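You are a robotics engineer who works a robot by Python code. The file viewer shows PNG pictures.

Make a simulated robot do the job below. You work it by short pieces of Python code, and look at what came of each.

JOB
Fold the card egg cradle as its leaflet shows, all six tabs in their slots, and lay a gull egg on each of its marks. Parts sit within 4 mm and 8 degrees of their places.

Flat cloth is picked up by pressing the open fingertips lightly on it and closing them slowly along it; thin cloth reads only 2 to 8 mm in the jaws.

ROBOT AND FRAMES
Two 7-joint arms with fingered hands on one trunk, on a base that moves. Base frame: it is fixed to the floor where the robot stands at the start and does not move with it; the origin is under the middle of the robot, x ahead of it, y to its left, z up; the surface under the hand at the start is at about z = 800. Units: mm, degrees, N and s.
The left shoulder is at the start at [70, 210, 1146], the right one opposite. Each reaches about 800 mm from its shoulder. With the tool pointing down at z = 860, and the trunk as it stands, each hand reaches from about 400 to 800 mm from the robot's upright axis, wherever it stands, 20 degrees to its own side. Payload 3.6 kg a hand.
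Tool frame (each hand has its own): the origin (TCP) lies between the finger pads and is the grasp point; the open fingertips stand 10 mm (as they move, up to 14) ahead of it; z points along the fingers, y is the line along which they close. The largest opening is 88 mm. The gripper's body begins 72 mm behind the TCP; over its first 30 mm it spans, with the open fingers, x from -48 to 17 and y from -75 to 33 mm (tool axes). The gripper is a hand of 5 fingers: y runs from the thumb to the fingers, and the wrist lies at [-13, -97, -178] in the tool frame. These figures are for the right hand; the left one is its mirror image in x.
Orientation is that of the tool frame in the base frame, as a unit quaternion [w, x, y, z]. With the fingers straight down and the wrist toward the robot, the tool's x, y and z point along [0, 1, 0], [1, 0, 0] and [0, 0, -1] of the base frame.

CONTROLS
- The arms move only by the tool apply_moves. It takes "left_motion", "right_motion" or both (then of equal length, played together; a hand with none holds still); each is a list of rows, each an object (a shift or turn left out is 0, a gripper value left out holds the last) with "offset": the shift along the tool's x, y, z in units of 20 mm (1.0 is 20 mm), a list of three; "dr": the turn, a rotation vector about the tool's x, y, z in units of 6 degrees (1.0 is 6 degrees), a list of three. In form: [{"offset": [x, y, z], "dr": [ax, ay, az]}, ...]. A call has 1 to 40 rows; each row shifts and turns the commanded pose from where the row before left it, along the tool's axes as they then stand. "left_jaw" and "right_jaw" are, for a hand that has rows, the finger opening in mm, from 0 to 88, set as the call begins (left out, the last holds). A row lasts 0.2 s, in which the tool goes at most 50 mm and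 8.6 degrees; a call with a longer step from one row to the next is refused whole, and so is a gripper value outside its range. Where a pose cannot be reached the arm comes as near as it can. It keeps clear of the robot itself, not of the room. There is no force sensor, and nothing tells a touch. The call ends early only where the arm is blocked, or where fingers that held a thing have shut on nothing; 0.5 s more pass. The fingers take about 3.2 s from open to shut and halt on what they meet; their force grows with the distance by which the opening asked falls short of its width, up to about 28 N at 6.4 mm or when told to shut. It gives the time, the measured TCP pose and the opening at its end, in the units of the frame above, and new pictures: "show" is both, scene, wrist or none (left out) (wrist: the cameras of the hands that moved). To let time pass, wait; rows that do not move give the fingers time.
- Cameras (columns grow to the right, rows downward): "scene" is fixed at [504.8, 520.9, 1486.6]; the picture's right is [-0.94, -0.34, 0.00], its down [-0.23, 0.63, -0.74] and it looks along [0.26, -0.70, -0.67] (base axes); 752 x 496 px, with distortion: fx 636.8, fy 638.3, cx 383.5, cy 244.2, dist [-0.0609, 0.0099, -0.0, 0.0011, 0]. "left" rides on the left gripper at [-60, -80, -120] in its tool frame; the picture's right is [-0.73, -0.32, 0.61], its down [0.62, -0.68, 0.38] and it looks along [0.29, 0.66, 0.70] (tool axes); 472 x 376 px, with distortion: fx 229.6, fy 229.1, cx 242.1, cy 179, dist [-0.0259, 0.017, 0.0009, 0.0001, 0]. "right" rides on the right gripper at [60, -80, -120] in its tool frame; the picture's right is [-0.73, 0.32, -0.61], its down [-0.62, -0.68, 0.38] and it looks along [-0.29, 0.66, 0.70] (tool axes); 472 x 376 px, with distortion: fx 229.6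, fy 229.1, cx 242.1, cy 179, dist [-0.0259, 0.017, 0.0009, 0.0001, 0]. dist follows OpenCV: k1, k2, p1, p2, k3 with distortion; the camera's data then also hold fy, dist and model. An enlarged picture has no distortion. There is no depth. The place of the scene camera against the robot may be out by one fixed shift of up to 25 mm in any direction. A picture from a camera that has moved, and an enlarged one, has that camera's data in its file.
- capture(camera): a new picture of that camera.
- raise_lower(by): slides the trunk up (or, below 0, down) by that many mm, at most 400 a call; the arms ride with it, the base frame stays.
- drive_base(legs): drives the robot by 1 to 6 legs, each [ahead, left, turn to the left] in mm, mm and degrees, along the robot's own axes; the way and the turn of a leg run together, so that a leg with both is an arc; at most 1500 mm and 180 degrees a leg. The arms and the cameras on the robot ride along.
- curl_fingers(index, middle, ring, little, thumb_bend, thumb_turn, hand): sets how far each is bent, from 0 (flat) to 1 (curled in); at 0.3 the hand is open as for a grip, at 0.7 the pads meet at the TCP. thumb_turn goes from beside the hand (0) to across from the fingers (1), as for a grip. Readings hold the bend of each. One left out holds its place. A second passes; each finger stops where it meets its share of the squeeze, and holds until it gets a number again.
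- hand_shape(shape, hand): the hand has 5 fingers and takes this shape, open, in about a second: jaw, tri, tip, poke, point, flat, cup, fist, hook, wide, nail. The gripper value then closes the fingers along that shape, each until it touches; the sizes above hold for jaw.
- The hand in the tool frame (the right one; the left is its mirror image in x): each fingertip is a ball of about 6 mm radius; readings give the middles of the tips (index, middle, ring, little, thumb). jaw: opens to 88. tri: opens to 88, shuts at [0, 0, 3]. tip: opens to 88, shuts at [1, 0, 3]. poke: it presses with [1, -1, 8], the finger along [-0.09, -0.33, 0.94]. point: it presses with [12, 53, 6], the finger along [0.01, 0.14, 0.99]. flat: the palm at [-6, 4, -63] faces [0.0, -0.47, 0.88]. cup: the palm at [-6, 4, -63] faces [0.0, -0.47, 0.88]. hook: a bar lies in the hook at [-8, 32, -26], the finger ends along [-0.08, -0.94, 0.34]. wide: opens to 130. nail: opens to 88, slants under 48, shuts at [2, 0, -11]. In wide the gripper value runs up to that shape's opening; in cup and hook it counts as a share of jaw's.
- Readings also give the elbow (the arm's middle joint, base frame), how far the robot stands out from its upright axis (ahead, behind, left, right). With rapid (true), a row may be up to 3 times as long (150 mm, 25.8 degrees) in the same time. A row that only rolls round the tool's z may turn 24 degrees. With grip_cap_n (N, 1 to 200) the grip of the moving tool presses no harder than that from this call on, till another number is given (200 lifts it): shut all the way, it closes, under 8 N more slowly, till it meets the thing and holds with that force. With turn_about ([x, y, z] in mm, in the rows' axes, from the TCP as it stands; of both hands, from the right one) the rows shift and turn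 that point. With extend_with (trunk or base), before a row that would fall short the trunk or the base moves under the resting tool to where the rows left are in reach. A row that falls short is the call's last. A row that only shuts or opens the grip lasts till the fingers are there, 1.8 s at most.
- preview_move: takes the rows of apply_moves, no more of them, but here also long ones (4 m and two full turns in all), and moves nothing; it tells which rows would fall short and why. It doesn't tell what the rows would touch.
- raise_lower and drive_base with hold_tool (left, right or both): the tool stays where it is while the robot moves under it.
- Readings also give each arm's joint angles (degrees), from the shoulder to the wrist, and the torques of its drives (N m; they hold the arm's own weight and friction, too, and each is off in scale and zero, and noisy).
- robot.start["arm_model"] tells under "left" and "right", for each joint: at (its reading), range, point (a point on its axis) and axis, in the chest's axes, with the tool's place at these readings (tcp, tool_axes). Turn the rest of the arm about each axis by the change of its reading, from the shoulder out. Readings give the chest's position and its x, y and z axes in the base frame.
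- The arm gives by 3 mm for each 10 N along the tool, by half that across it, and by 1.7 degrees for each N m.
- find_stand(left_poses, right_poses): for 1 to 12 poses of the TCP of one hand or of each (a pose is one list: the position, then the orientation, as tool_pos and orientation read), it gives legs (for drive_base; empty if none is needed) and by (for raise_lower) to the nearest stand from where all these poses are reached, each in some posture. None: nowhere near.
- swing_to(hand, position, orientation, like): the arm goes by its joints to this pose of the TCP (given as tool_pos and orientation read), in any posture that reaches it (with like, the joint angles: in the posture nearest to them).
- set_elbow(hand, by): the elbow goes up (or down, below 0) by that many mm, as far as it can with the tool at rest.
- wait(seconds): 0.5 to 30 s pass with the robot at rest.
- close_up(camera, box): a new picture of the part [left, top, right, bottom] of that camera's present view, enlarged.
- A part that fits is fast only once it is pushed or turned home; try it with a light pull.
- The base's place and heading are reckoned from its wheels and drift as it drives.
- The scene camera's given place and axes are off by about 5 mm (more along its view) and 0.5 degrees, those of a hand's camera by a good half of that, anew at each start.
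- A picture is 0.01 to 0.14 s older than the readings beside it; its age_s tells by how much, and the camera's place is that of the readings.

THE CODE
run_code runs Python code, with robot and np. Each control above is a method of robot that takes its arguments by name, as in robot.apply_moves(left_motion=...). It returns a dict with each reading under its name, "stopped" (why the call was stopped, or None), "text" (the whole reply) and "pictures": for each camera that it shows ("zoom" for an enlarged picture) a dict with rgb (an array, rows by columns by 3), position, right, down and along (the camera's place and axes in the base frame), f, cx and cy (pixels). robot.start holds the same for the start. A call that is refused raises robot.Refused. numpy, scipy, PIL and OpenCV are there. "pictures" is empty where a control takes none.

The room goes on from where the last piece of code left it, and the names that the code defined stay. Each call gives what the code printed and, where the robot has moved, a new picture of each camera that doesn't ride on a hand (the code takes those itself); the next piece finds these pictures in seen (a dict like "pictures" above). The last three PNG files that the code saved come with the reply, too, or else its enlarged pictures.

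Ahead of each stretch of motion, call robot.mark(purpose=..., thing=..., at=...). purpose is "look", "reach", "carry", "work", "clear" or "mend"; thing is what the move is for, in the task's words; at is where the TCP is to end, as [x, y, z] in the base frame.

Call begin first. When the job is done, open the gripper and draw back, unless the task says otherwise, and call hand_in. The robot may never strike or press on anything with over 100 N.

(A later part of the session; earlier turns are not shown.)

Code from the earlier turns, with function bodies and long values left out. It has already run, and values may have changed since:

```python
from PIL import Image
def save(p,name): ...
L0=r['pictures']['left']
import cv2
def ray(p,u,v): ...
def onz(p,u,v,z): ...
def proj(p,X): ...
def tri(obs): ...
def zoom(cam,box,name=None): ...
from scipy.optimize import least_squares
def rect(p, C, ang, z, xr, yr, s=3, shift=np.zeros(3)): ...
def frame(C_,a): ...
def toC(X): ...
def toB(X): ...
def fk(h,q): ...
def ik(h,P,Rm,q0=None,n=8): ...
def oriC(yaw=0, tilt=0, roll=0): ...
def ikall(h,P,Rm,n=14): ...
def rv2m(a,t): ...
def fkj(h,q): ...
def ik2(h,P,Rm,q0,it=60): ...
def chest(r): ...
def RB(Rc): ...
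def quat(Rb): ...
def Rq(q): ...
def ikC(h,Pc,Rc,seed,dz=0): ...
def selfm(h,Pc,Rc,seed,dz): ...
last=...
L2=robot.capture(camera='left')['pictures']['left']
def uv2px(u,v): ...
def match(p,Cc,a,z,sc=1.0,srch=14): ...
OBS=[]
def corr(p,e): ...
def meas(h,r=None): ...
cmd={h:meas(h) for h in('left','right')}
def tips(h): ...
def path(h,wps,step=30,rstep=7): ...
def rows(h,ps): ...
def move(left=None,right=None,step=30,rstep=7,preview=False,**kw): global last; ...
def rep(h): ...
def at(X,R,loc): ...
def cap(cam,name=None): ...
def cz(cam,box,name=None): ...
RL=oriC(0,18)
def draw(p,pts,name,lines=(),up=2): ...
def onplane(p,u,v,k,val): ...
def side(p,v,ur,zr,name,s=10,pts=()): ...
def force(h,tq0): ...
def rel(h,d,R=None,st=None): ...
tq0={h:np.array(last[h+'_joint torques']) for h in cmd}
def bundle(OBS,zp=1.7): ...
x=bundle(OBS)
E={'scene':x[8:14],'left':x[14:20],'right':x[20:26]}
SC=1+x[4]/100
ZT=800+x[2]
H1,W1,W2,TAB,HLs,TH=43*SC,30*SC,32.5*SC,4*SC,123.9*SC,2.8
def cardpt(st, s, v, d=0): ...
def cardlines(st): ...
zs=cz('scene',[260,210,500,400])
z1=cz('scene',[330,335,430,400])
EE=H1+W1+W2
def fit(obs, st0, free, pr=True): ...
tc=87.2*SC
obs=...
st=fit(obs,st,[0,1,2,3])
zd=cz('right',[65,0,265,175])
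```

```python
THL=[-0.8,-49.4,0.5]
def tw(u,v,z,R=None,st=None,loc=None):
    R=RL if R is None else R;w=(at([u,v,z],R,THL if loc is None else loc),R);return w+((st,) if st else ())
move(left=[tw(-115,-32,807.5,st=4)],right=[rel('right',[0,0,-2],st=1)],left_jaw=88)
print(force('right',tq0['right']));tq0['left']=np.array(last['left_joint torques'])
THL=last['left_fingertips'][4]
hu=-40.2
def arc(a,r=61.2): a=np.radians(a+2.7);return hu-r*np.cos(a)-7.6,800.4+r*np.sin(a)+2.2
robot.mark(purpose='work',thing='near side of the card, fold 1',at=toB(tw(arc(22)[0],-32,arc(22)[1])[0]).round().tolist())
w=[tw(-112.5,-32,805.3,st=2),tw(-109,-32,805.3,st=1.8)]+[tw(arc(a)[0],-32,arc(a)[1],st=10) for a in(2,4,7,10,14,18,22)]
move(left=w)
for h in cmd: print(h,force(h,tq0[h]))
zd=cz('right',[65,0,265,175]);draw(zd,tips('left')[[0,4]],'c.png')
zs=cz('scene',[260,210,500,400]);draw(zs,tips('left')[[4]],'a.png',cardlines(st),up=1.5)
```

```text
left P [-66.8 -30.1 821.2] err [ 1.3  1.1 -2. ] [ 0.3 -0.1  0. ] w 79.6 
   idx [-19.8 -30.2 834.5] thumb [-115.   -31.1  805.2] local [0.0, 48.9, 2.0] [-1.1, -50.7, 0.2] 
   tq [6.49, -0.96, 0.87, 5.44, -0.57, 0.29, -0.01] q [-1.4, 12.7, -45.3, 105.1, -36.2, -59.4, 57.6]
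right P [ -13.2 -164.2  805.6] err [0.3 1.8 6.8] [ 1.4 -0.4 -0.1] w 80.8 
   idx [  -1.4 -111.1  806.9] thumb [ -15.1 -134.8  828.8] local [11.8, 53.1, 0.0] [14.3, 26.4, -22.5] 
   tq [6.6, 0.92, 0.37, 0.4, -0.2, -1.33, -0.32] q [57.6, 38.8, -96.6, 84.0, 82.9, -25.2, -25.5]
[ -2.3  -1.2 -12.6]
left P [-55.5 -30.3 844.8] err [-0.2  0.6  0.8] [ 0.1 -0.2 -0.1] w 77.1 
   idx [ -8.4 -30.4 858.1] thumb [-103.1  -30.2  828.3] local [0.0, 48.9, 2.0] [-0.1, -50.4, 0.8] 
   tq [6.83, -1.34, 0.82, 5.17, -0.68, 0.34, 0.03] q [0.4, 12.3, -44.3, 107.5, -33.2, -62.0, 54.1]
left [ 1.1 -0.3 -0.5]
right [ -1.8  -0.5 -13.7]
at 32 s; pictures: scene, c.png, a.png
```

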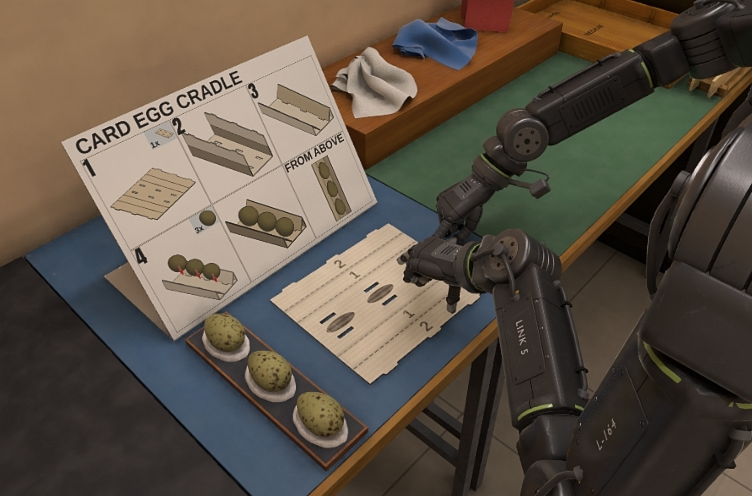

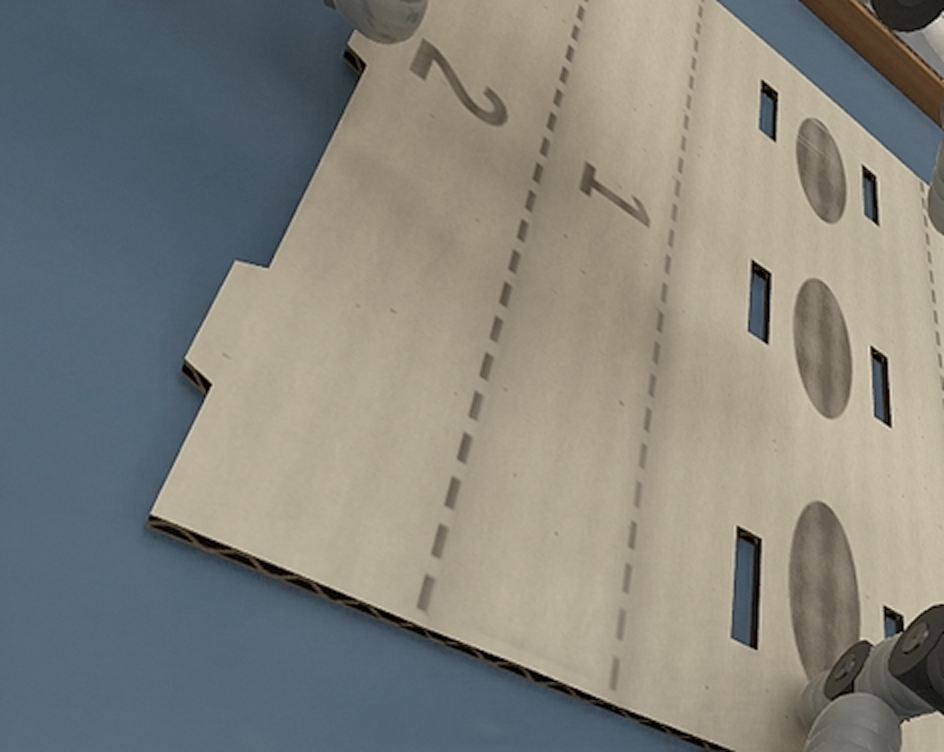

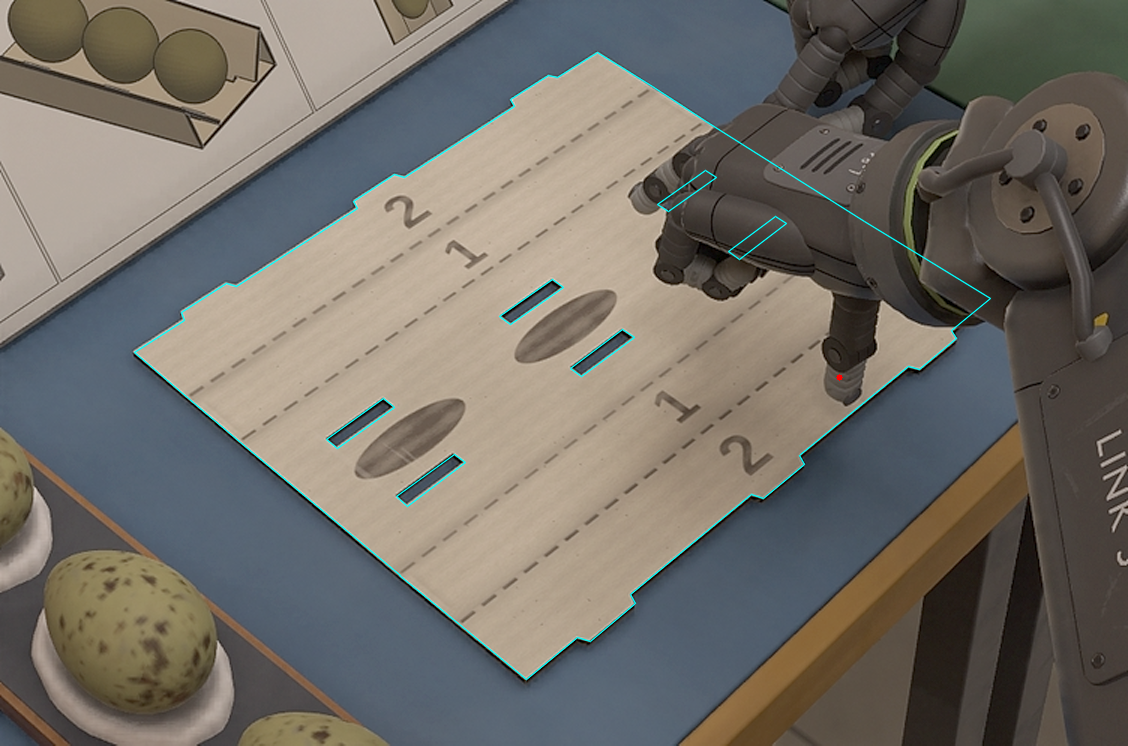

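```python
print(last['text'])
za=cz('left',[195,190,330,340]);draw(za,tips('left')[[0,4]],'a.png',cardlines(st))
z1=cz('scene',[330,335,430,400]);draw(z1,[],'b.png',up=1.5)
z2=cz('scene',[415,270,495,335]);draw(z2,[tips('left')[4],cmd['left'][0]+cmd['left'][1]@last['left_fingertips'][4]],'c.png',up=1.5)
```

```text
time: 30.9
left_tool_pos: [679.6, -112.6, 844.8]
left_orientation: [0.131, 0.824, 0.544, 0.088]
left_gripper_width: 77.1
left_shape: nail
left_bend: [0.31, 0.93, 0.95, 0.96, 0.33, 0.97]
left_fingertips: [[0.0, 48.9, 2.0], [7.3, -2.7, -39.6], [21.8, -6.5, -46.9], [29.4, -6.5, -52.4], [-0.1, -50.4, 0.8]]
left_joint angles: [0.4, 12.3, -44.3, 107.5, -33.2, -62.0, 54.1]
left_joint torques: [6.83, -1.34, 0.82, 5.17, -0.68, 0.34, 0.03]
left_elbow: [441.8, 227.6, 963.4]
right_tool_pos: [666.1, -252.6, 806.1]
right_orientation: [0.003, 0.407, 0.913, 0.012]
right_gripper_width: 0.4
right_shape: point
right_bend: [0.28, 1.0, 1.0, 1.0, 0.99, 0.87]
right_fingertips: [[11.6, 51.6, 1.1], [-8.1, -6.1, -47.8], [-21.2, -7.5, -52.9], [-31.0, -7.5, -56.0], [14.3, 26.4, -22.5]]
right_joint angles: [57.6, 38.8, -96.6, 84.1, 83.0, -25.2, -25.6]
right_joint torques: [6.03, 0.98, 0.26, 0.39, -0.23, -1.24, -0.3]
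right_elbow: [368.2, -429.9, 1128.7]
left joints allow a turn about the tool's z of: [300.0, -40.0]
trunk travel left (down, up): [-806.0, 134.0]
robot x, y, heading: [256.8, 32.0, -23.1]
stands out: [544.0, 267.0, 321.0, 450.0]
chest position: [255.3, 28.8, 1270.1]
chest axes: [[0.9198, -0.3923, -0.0008], [0.3923, 0.9198, 0.0007], [0.0005, -0.001, 1.0]]
at 36 s; pictures: a.png, b.png, c.png
```

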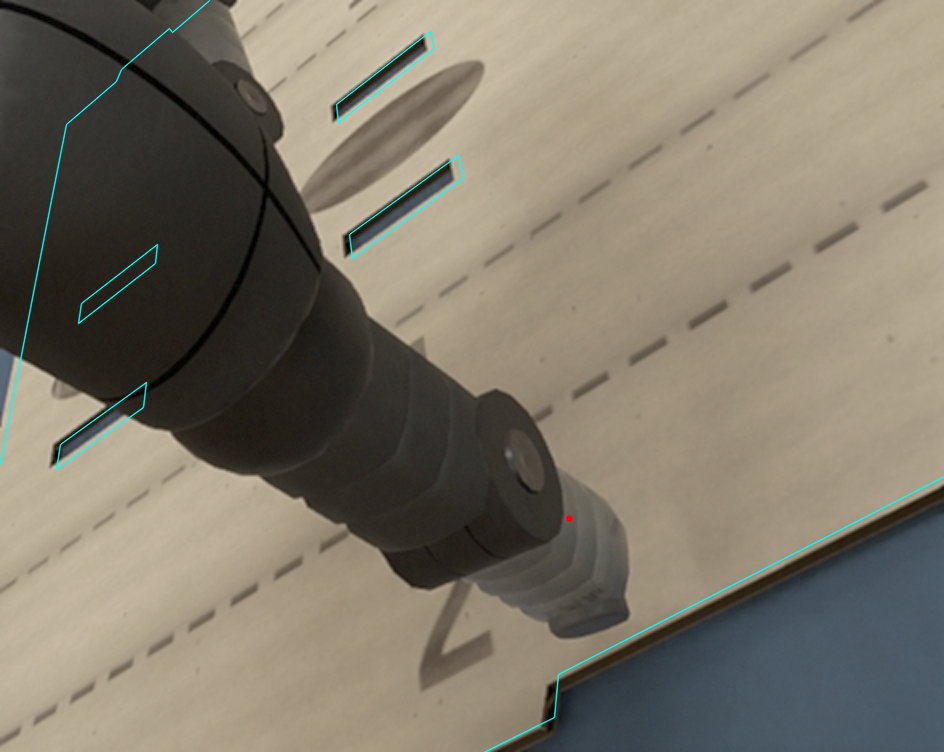

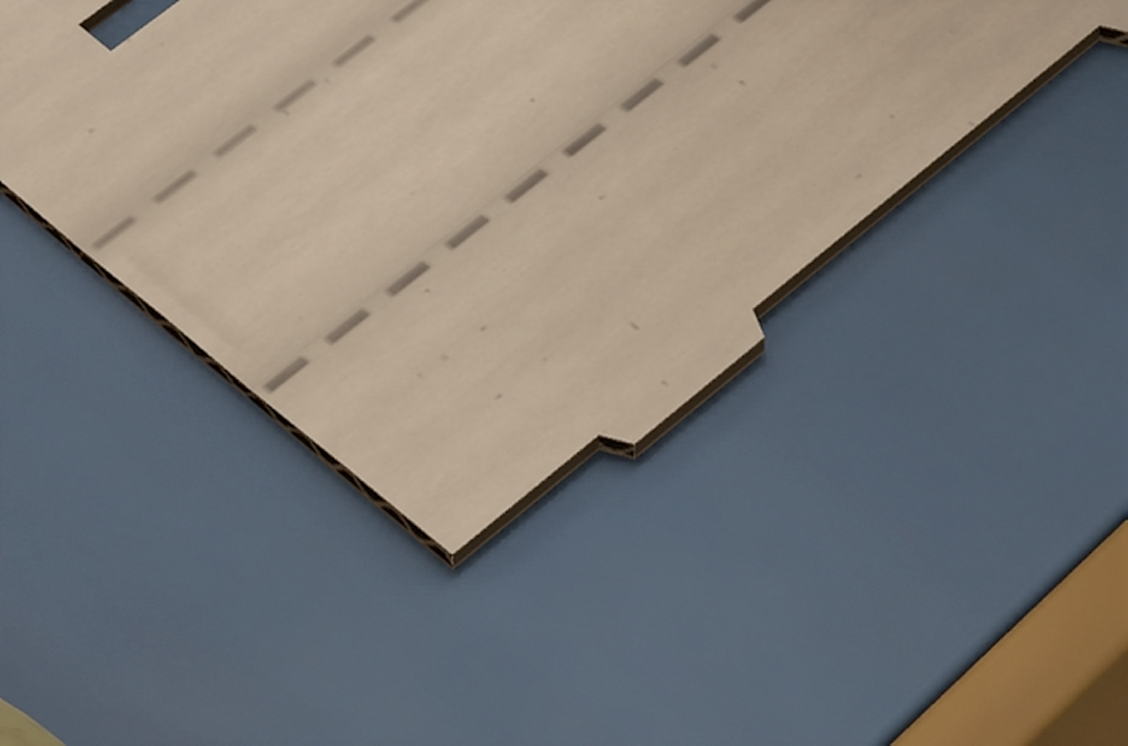

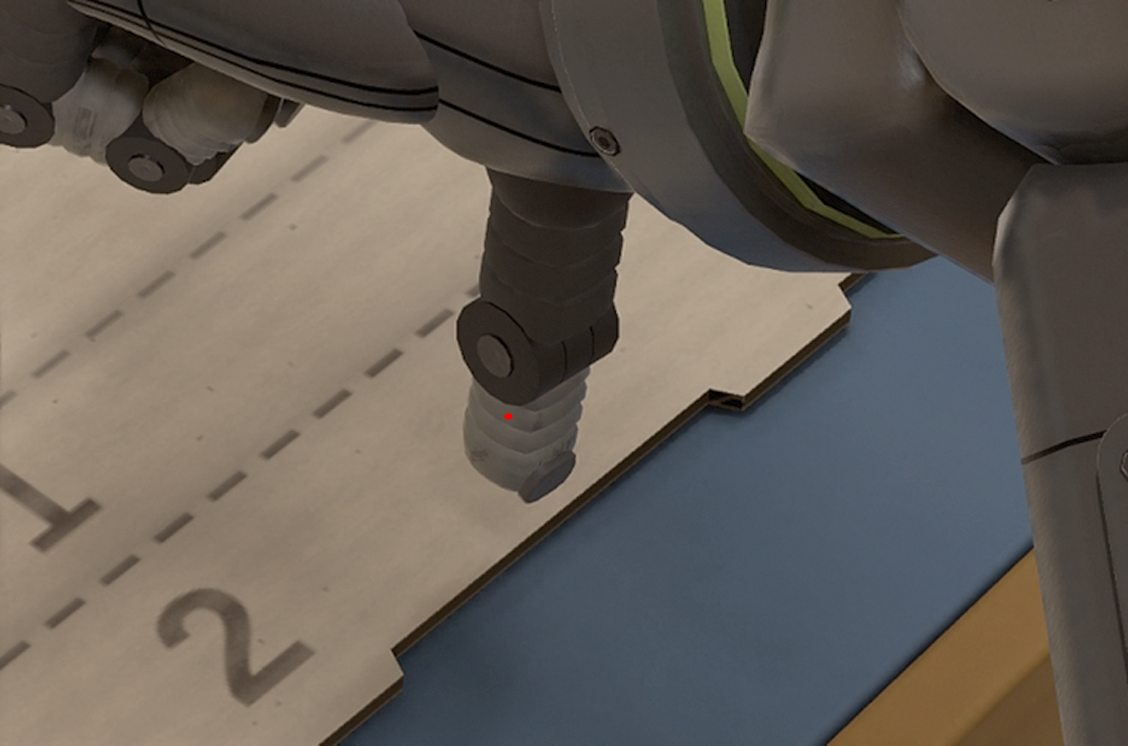

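```python
r=robot.capture(camera='left');print(r['text'])
r=robot.capture(camera='left');print(r['text'][:300])
za=cz('left',[195,190,330,340]);draw(za,tips('left')[[0,4]],'a.png',cardlines(st))
z2=cz('left',[270,30,370,130]);draw(z2,tips('right')[[0,4]],'b.png',cardlines(st))
```

```text
taken
taken
at 40 s; pictures: a.png, b.png
```

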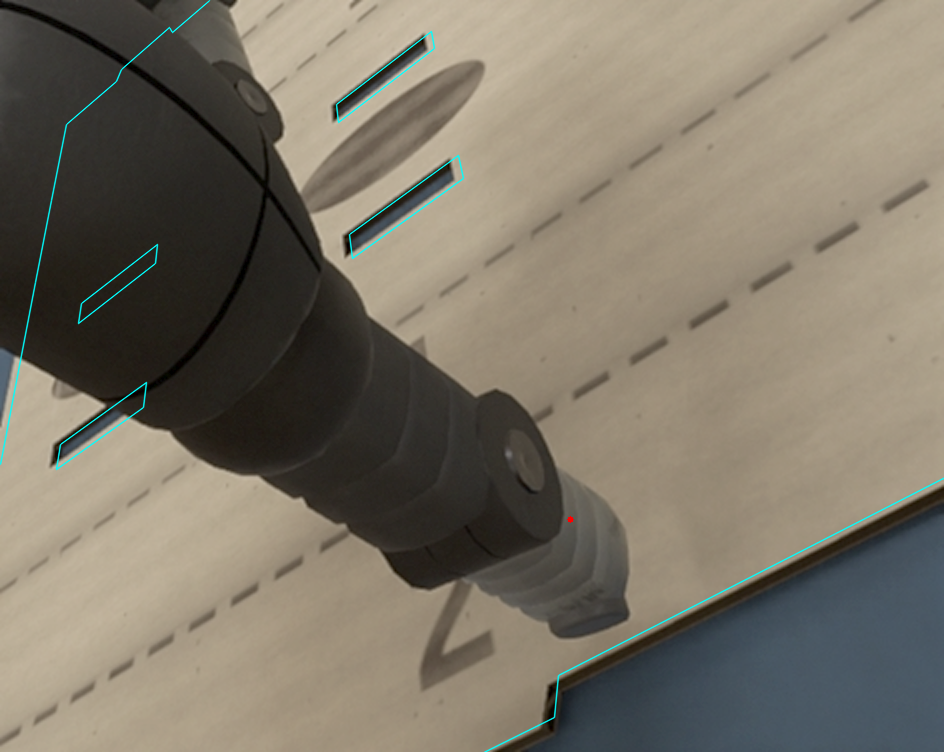

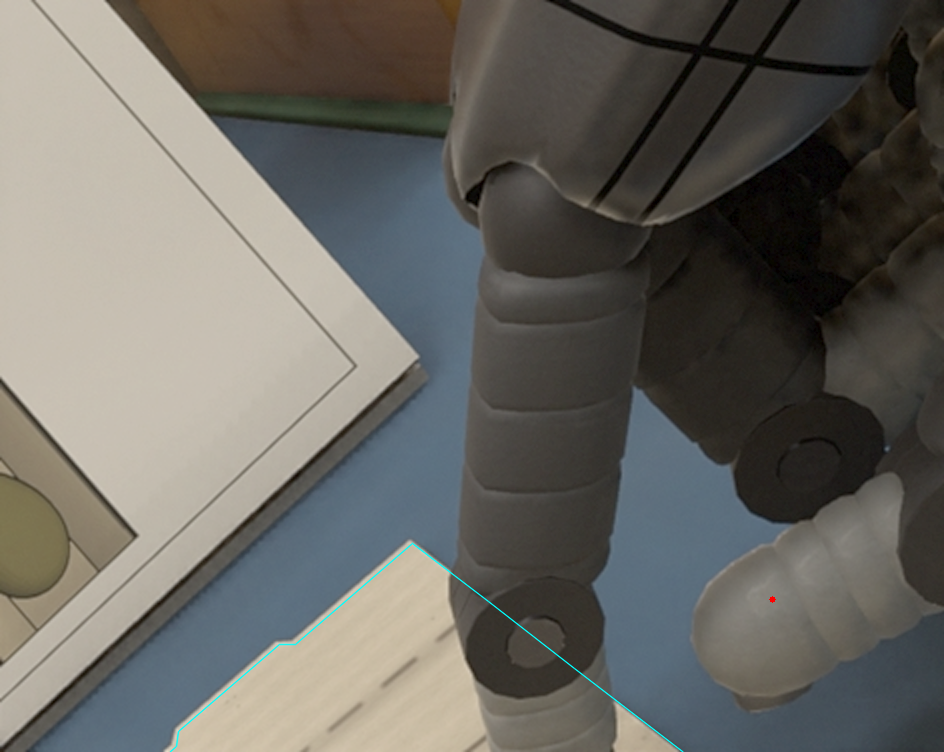

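```python
L3=cap('left')
def crop(p,box,up=6):
    return cv2.resize(np.asarray(p['rgb']).astype(np.uint8)[box[1]:box[3],box[0]:box[2]],None,fx=up,fy=up,interpolation=cv2.INTER_CUBIC)
camL={'position':np.array([-60,-80,-120.]),'f':229.6,'fy':229.1,'cx':242.1,'cy':179,'dist':L0['dist']}
R_=Rq(robot.start['left_orientation'])
for k in('right','down','along'): camL[k]=R_.T@L0[k]
camL['position']=R_.T@(L0['position']-np.array(robot.start['left_tool_pos']));print(camL['position'])
camL=corr(camL,E['left']);ims=[]
for p,t in((L0,[-0.8,-49.4,0.5]),(L2,[-0.8,-49.4,0.5]),(L3,[-0.1,-50.4,0.8])):
    im=crop(p,[235,255,305,325]);im=(255*(im/255.)**.6).astype(np.uint8);u,v=(proj(camL,t)[0]-[235,255]+.5)*6
    cv2.circle(im,(int(u),int(v)),int(6*7*229.6/((np.array(t)-camL['position'])@camL['along'])),(255,0,0),1);ims.append(im)
Image.fromarray(np.hstack(ims)).save('a.png')
last=robot.wait(seconds=0.5);rep('left');rep('right');print(last['left_bend'])
```

```text
[ -57.4  -79.4 -119. ]
left P [-55.5 -30.1 844.6] err [-0.2  0.8  0.6] [ 0.1 -0.2 -0.1] w 77.1 
   idx [ -8.4 -30.2 857.9] thumb [-103.1  -30.   828.1] local [0.0, 48.9, 2.0] [-0.1, -50.4, 0.8] 
   tq [6.76, -1.18, 0.87, 5.15, -0.64, 0.35, 0.01] q [0.4, 12.3, -44.3, 107.4, -33.3, -62.0, 54.1]
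right P [ -13.3 -163.7  806.1] err [0.2 2.3 7.3] [ 1.4 -0.4 -0.1] w 0.4 
   idx [  -2.  -112.   808.2] thumb [ -15.2 -134.3  829.3] local [11.7, 51.7, -0.8] [14.3, 26.4, -22.5] 
   tq [6.24, 2.11, 0.22, 0.13, -0.34, -1.34, -0.28] q [57.6, 38.8, -96.6, 84.0, 83.1, -25.2, -25.7]
[0.31, 0.93, 0.95, 0.96, 0.33, 0.97]
at 43 s; pictures: scene, a.png
```

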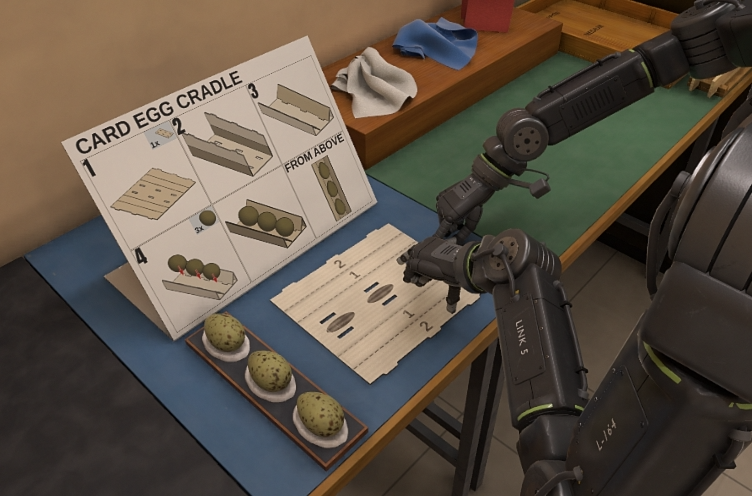

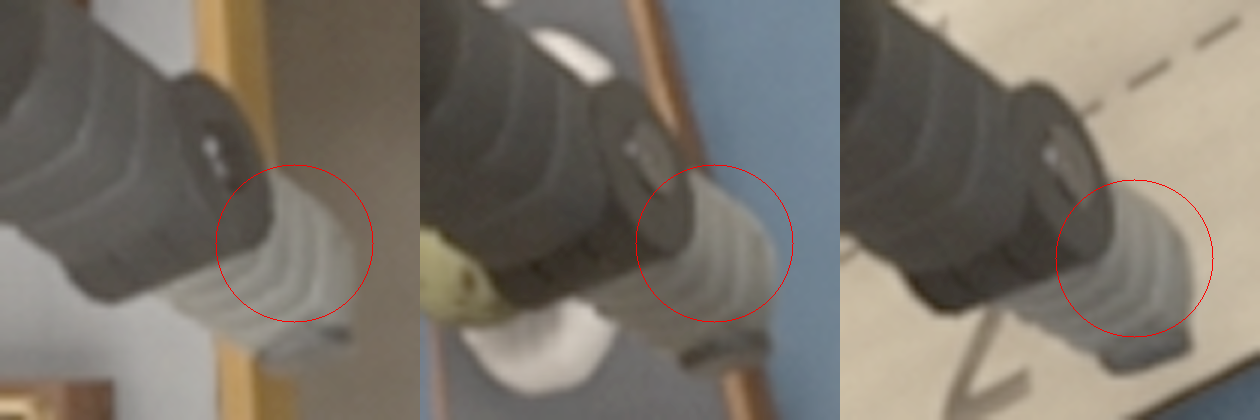

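```python
robot.mark(purpose='mend',thing='near side of the card',at=toB(tw(-106,-32,806.3)[0]).round().tolist())
move(left=[tw(-111,-32,812,st=10),tw(-110.5,-32,806.2,st=3),tw(-105.5,-32,806.2,st=1.7)])
for h in cmd: print(h,force(h,tq0[h]))
zd=cz('right',[85,10,175,85]);draw(zd,tips('left')[[4]],'c.png')
z2=cz('scene',[415,270,495,335]);draw(z2,[tips('left')[4],cmd['left'][0]+cmd['left'][1]@last['left_fingertips'][4]],'a.png',cardlines(st),up=1.5)
```

```text
left P [-57.3 -31.8 821.7] err [ 0.  -0.9 -0.4] [ 0.1  0.2 -0.2] w 79.9 
   idx [-10.2 -32.  834.8] thumb [-107.9  -32.   805.1] local [0.0, 48.9, 2.0] [-0.4, -53.2, 0.3] 
   tq [6.67, -0.79, 1.07, 4.51, -0.54, 0.36, 0.02] q [-0.2, 11.6, -44.4, 103.2, -35.1, -58.6, 56.5]
left [ 3.  -0.8 -3. ]
right [ -1.8  -1.9 -13.6]
at 47 s; pictures: scene, c.png, a.png
```

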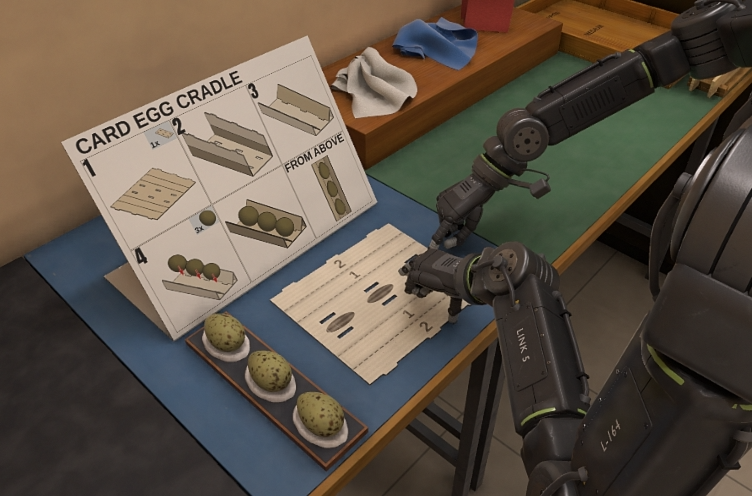

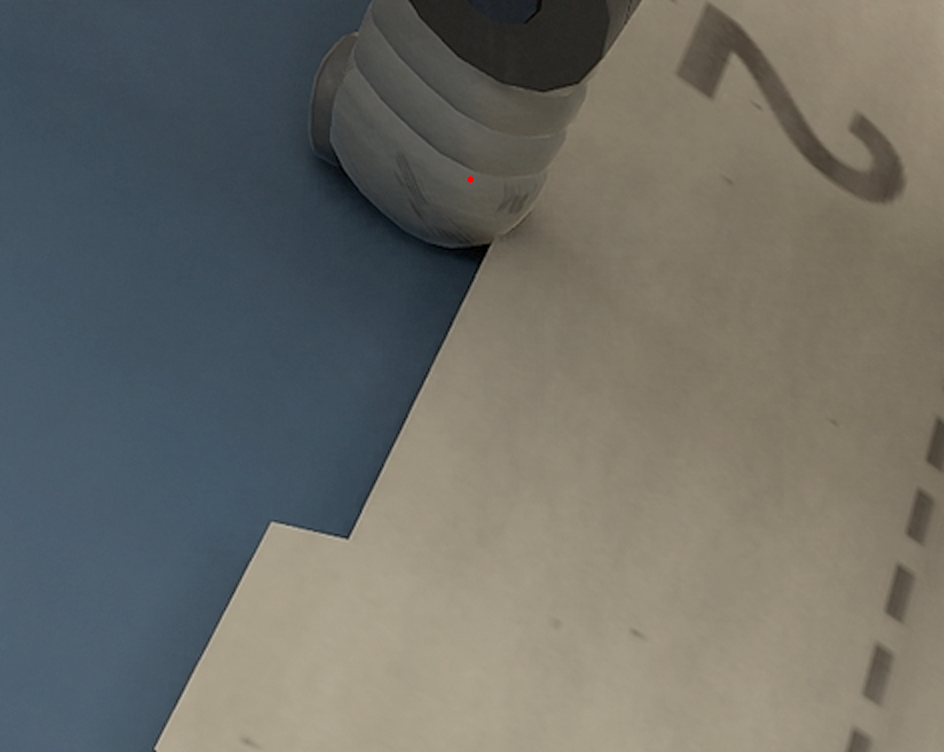

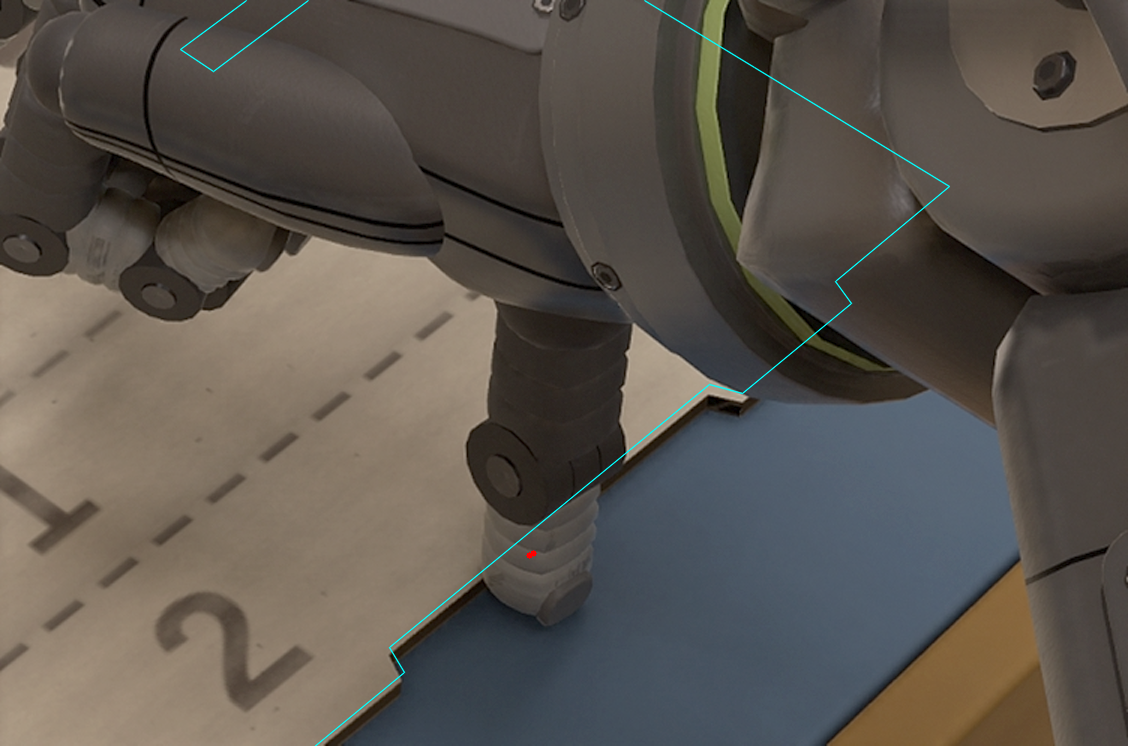

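```python
def ballfit(obs,X0,r=None):
    def f(x):
        res=[]
        for p,u,v,sh in obs:
            o,d=ray(p,u,v);w=toB(x[:3])+sh-o;res.append(np.linalg.norm(w-d*(w@d))-(r or x[3]))
        return np.array(res)
    q=least_squares(f,np.r_[X0,[] if r else 7.]);return q.x,q.fun
zd2=cz('right',[65,0,265,175]);draw(zd2,[],'b.png',cardlines(st),up=3)
za=cz('left',[235,255,325,335]);draw(za,tips('left')[[0,4]],'a.png',cardlines(st))
zd3=cz('right',[108,12,148,42]);draw(zd3,[],'c.png')
```

```text
at 51 s; pictures: b.png, a.png, c.png
```

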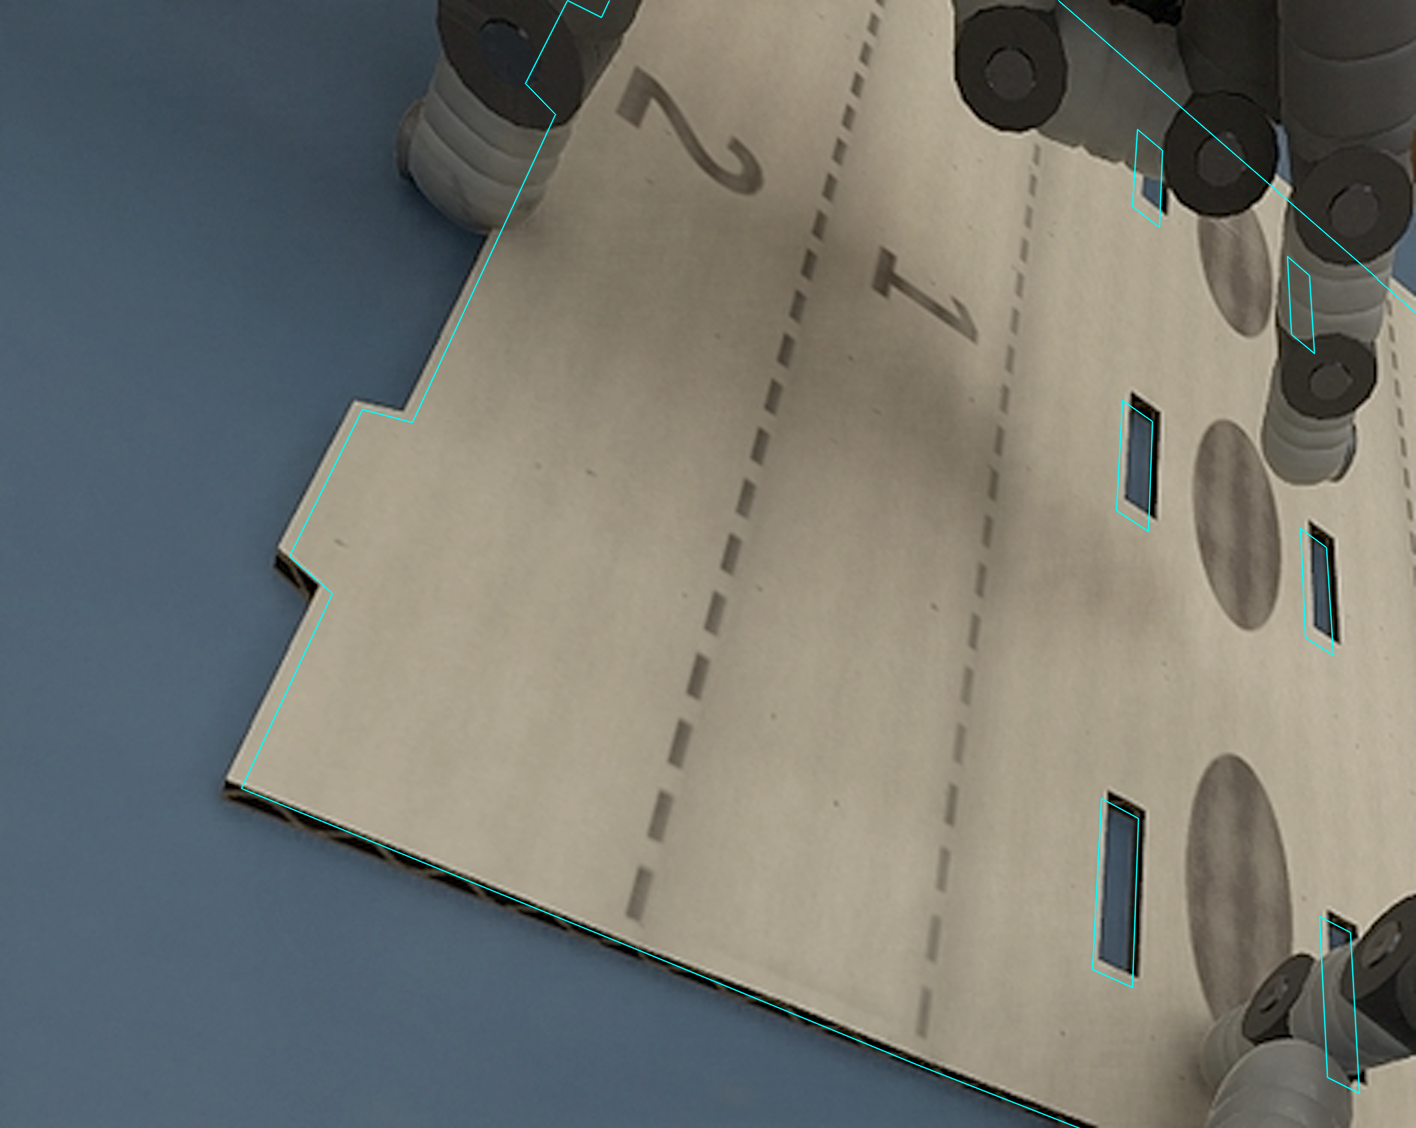

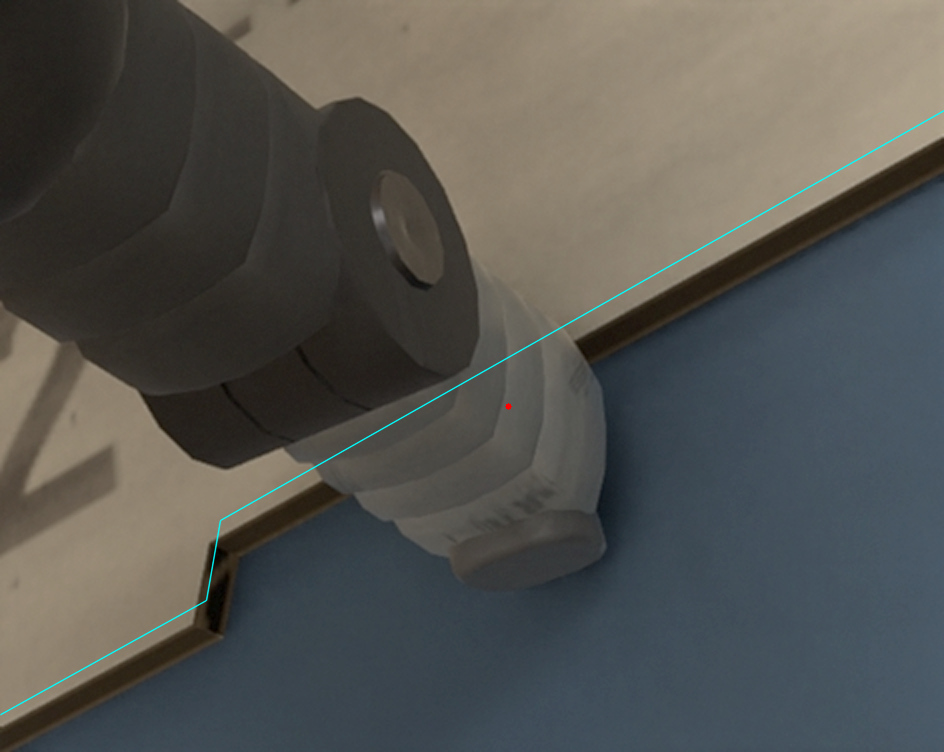

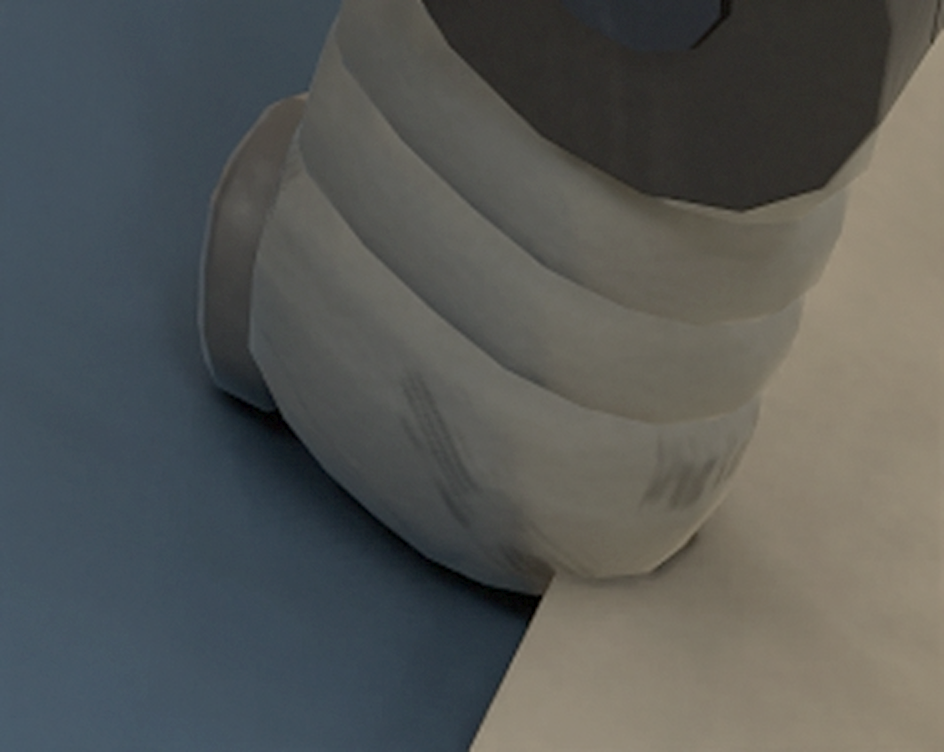

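```python
obs=[(zs,134/1.5,352/1.5,EE,HLs),(zs,597/1.5,52.5/1.5,EE,-HLs),(z2,390/1.5,656/1.5,-EE,-13),(z2,707/1.5,395/1.5,-EE,-tc+13),
(zd2,226/3,779/3,-EE,-HLs),(zd2,403/3,411/3,-EE,-tc+13),(zd2,1098/3,963/3,-22*SC,-tc-14*SC),(zd2,1108/3,792/3,-22*SC,-tc+14*SC),(zd2,1125/3,498/3,-22*SC,-14*SC),(zd2,1340/3,644/3,22*SC,-14*SC),
(za,213/2,541/2,-EE,-13),(za,194/2,622/2,-EE-TAB,-11.2),(za,222/2,637/2,-EE-TAB,-11.2,2.8),(za,238/2,557/2,-EE,-13,2.8)]
st=fit(obs,st,[0,1,2,3]);print(cardpt(st,-EE,-36))
for shr in([-0.5,-1.9,1.8],):
  o=[(zd3,u/2,v/2,np.array(shr)) for u,v in[(252,345),(278,410),(325,472),(430,558),(485,585),(535,595),(697,535),(755,437)]]+[(z2,u/1.5,v/1.5,0) for u,v in[(482,560),(490,592),(510,610),(530,617)]]+[(za,u/2,v/2,0) for u,v in[(600,390),(607,450),(600,510),(445,553)]]
  print(ballfit(o,tips('left')[4]))
```

```text
st [ 4.   0.2 -2.2  0.3  0.   0.   0. ] cam [ 0.  -0.  -0.   0.   0.  -0.  -0.9 -1.3  2.9  0.3  1.   0.7] res [-0.2  0.2  0.2 -0.2 -0.2  0.1  0.2 -0.1  0.1  0.1  0.1 -0.   0.1 -0.2
 -0.1 -0.4 -0.4  0.1  0.1  0.4 -0.3  0.1  0.1  0.1  0.2 -0.1 -0.  -0.1]
[-104.7  -31.6  802.1]
(array([-108.8,  -30.8,  805.6,    6.8]), array([ 0. ,  0.1, -0. , -0. ,  0.1,  0.1,  0.1,  0.4, -0.4, -0.1,  0. ,
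        0.2, -0.2, -0.3,  0.1, -0. ]))
at 51 s; pictures: none, as the robot has not moved
```

```python
robot.mark(purpose='work',thing='near side of the card, fold 1',at=toB(tw(-102,-32,812)[0]).round().tolist())
move(left=[tw(-103.5,-32,807,st=3),tw(-103,-32,811.5,st=1.6)])
for h in cmd: print(h,force(h,tq0[h]))
zd2=cz('right',[65,0,265,175]);draw(zd2,[],'b.png',cardlines(st),up=2)
za=cz('left',[235,255,325,335]);draw(za,tips('left')[[0,4]],'a.png',cardlines(st))
z2=cz('scene',[415,270,495,335]);draw(z2,[tips('left')[4]],'c.png',cardlines(st),up=1.5)
```

```text
left P [-53.  -31.7 827.8] err [ 1.8 -0.8  0.4] [ 0.1 -0.2 -0.1] w 75.8 
   idx [ -5.9 -31.9 841.1] thumb [-98.2 -31.5 810.1] local [0.0, 48.9, 2.0] [0.1, -48.4, 2.7] 
   tq [6.1, -1.12, 0.86, 5.45, -0.74, 0.35, 0.05] q [0.3, 11.6, -44.1, 103.7, -34.6, -59.0, 55.9]
left [ 0.4 -0.   0.3]
right [ -2.1  -1.6 -12.8]
at 55 s; pictures: scene, b.png, a.png, c.png
```

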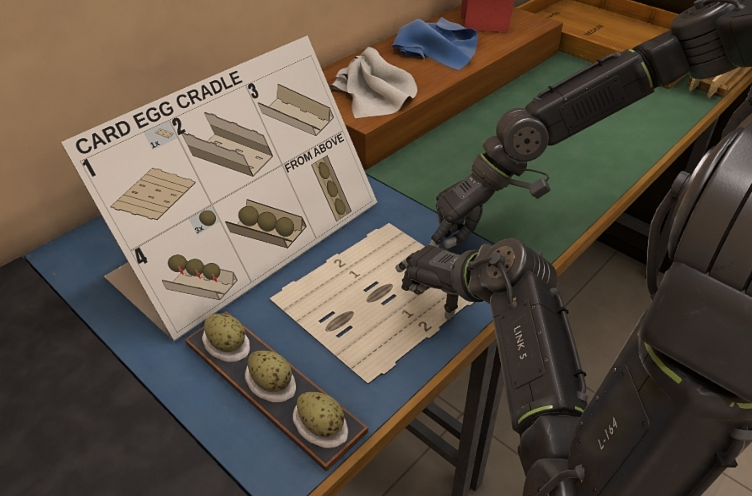

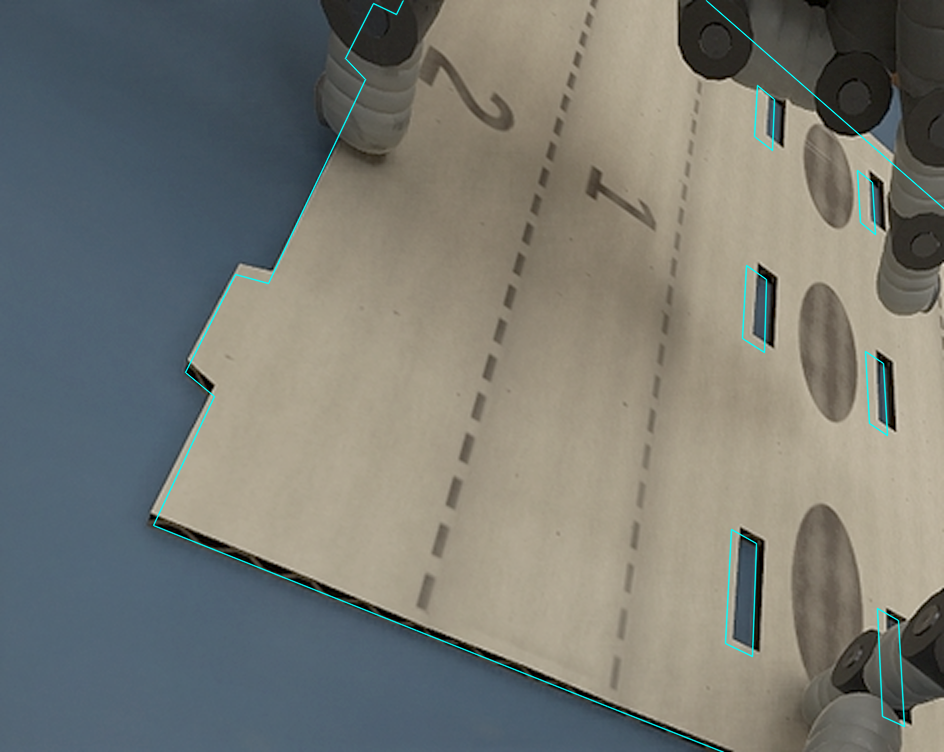

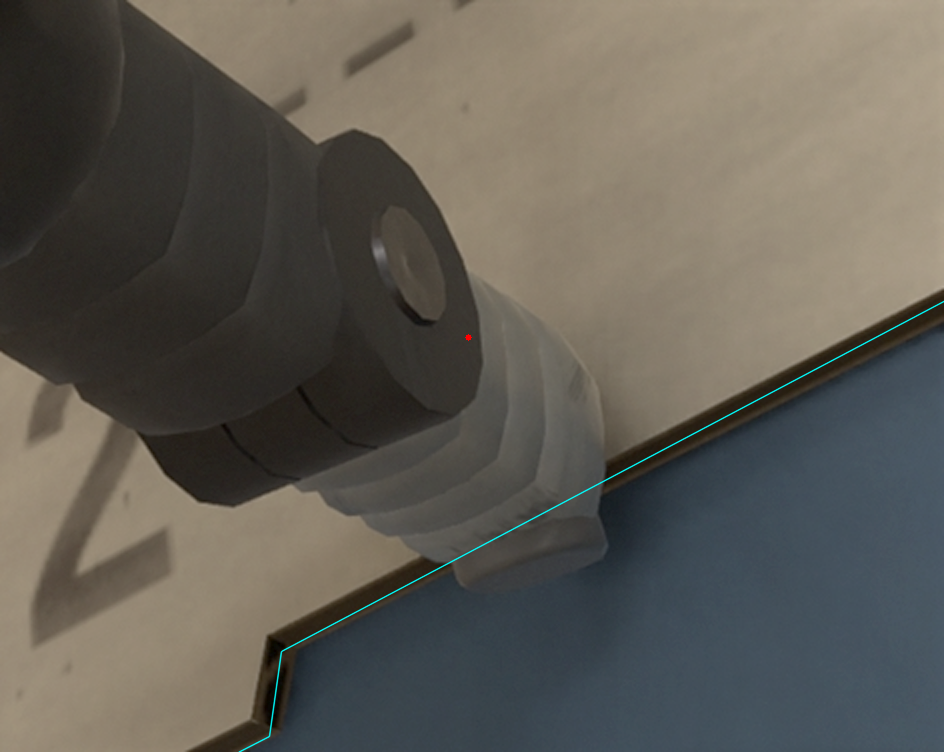

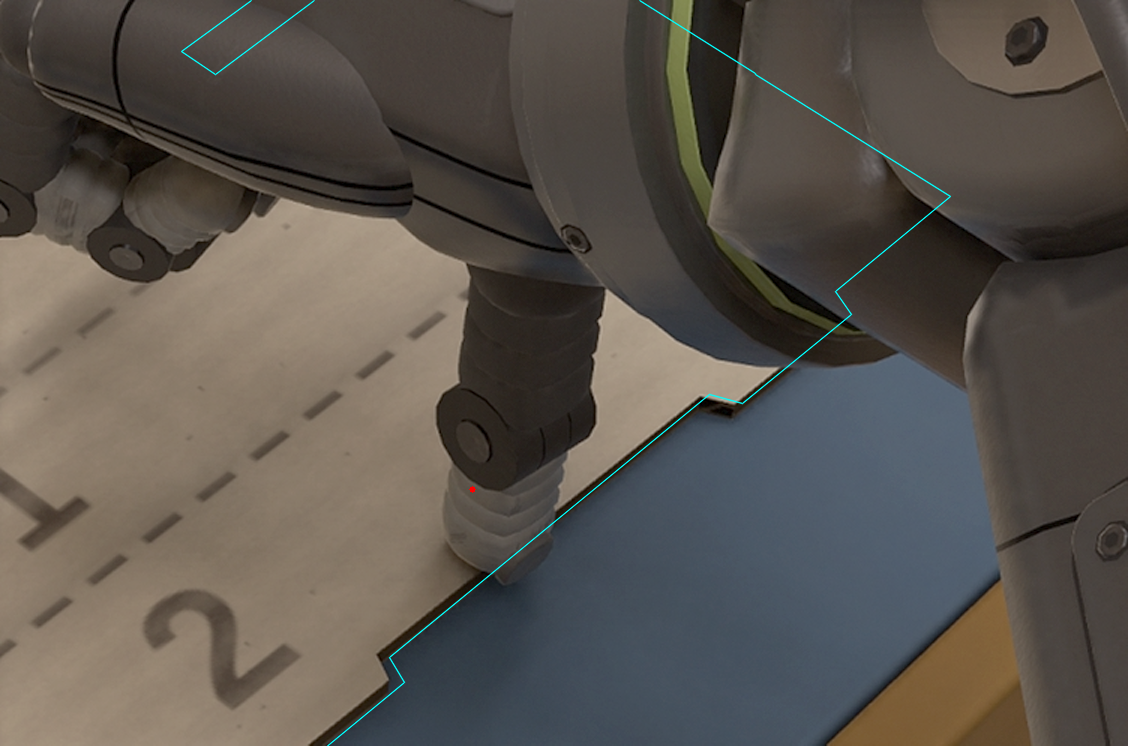

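```python
THN=[-0.2,-27.9,-11.0];THL=THN
robot.mark(purpose='mend',thing='near side of the card',at=toB(tw(-106,-58,805.5)[0]).round().tolist())
P0=cmd['left'][0];P1=tw(-115,-58,826)[0]
move(left=[(P1,RL,7)],left_jaw=42)
move(left=[tw(-114,-58,809,st=6),tw(-113,-58,805.4,st=2),tw(-106,-58,805.4,st=1.8)])
for h in cmd: print(h,force(h,tq0[h]))
zd2=cz('right',[65,0,265,175]);draw(zd2,[],'b.png',cardlines(st),up=2)
def around(cam,X,w,h=None):
    p=cap(cam);u,v=proj(p,toB(X))[0];H_,W_=p['rgb'].shape[:2];h=h or w*H_/W_
    return cz(cam,[max(0,u-w/2),max(0,v-h/2),min(W_,u+w/2),min(H_,v+h/2)])
zd3=around('right',[-107,-58,803],50);draw(zd3,[],'c.png')
z2=around('scene',[-107,-45,803],70);draw(z2,[],'a.png',up=1.5)
```

```text
left P [-86.  -57.9 824.9] err [-0.9 -0.1  0.7] [ 0.2 -0.2 -0.1] w 41.1 
   idx [-63.9 -57.1 843. ] thumb [-117.   -57.9  826.6] local [0.9, 26.7, -10.3] [0.0, -28.9, -11.3] 
   tq [4.73, -2.05, 0.39, 5.34, -0.71, 0.33, 0.03] q [-3.1, 9.4, -47.7, 104.7, -40.8, -61.2, 58.5]
left P [-78.4 -56.7 803.8] err [-2.3  1.1  0.2] [ 0.1  0.3 -0. ] w 41.7 
   idx [-56.1 -55.9 821.7] thumb [-108.1  -57.7  805. ] local [0.9, 26.7, -10.3] [-1.0, -28.0, -10.2] 
   tq [5.94, -0.68, 1.37, 3.62, -0.68, 0.26, 0.0] q [-2.1, 8.5, -47.0, 99.5, -41.2, -57.9, 60.6]
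left [ 4.2 -0.4 -4.7]
right [ -3.1  -2.3 -11.3]
at 59 s; pictures: scene, b.png, c.png, a.png
```

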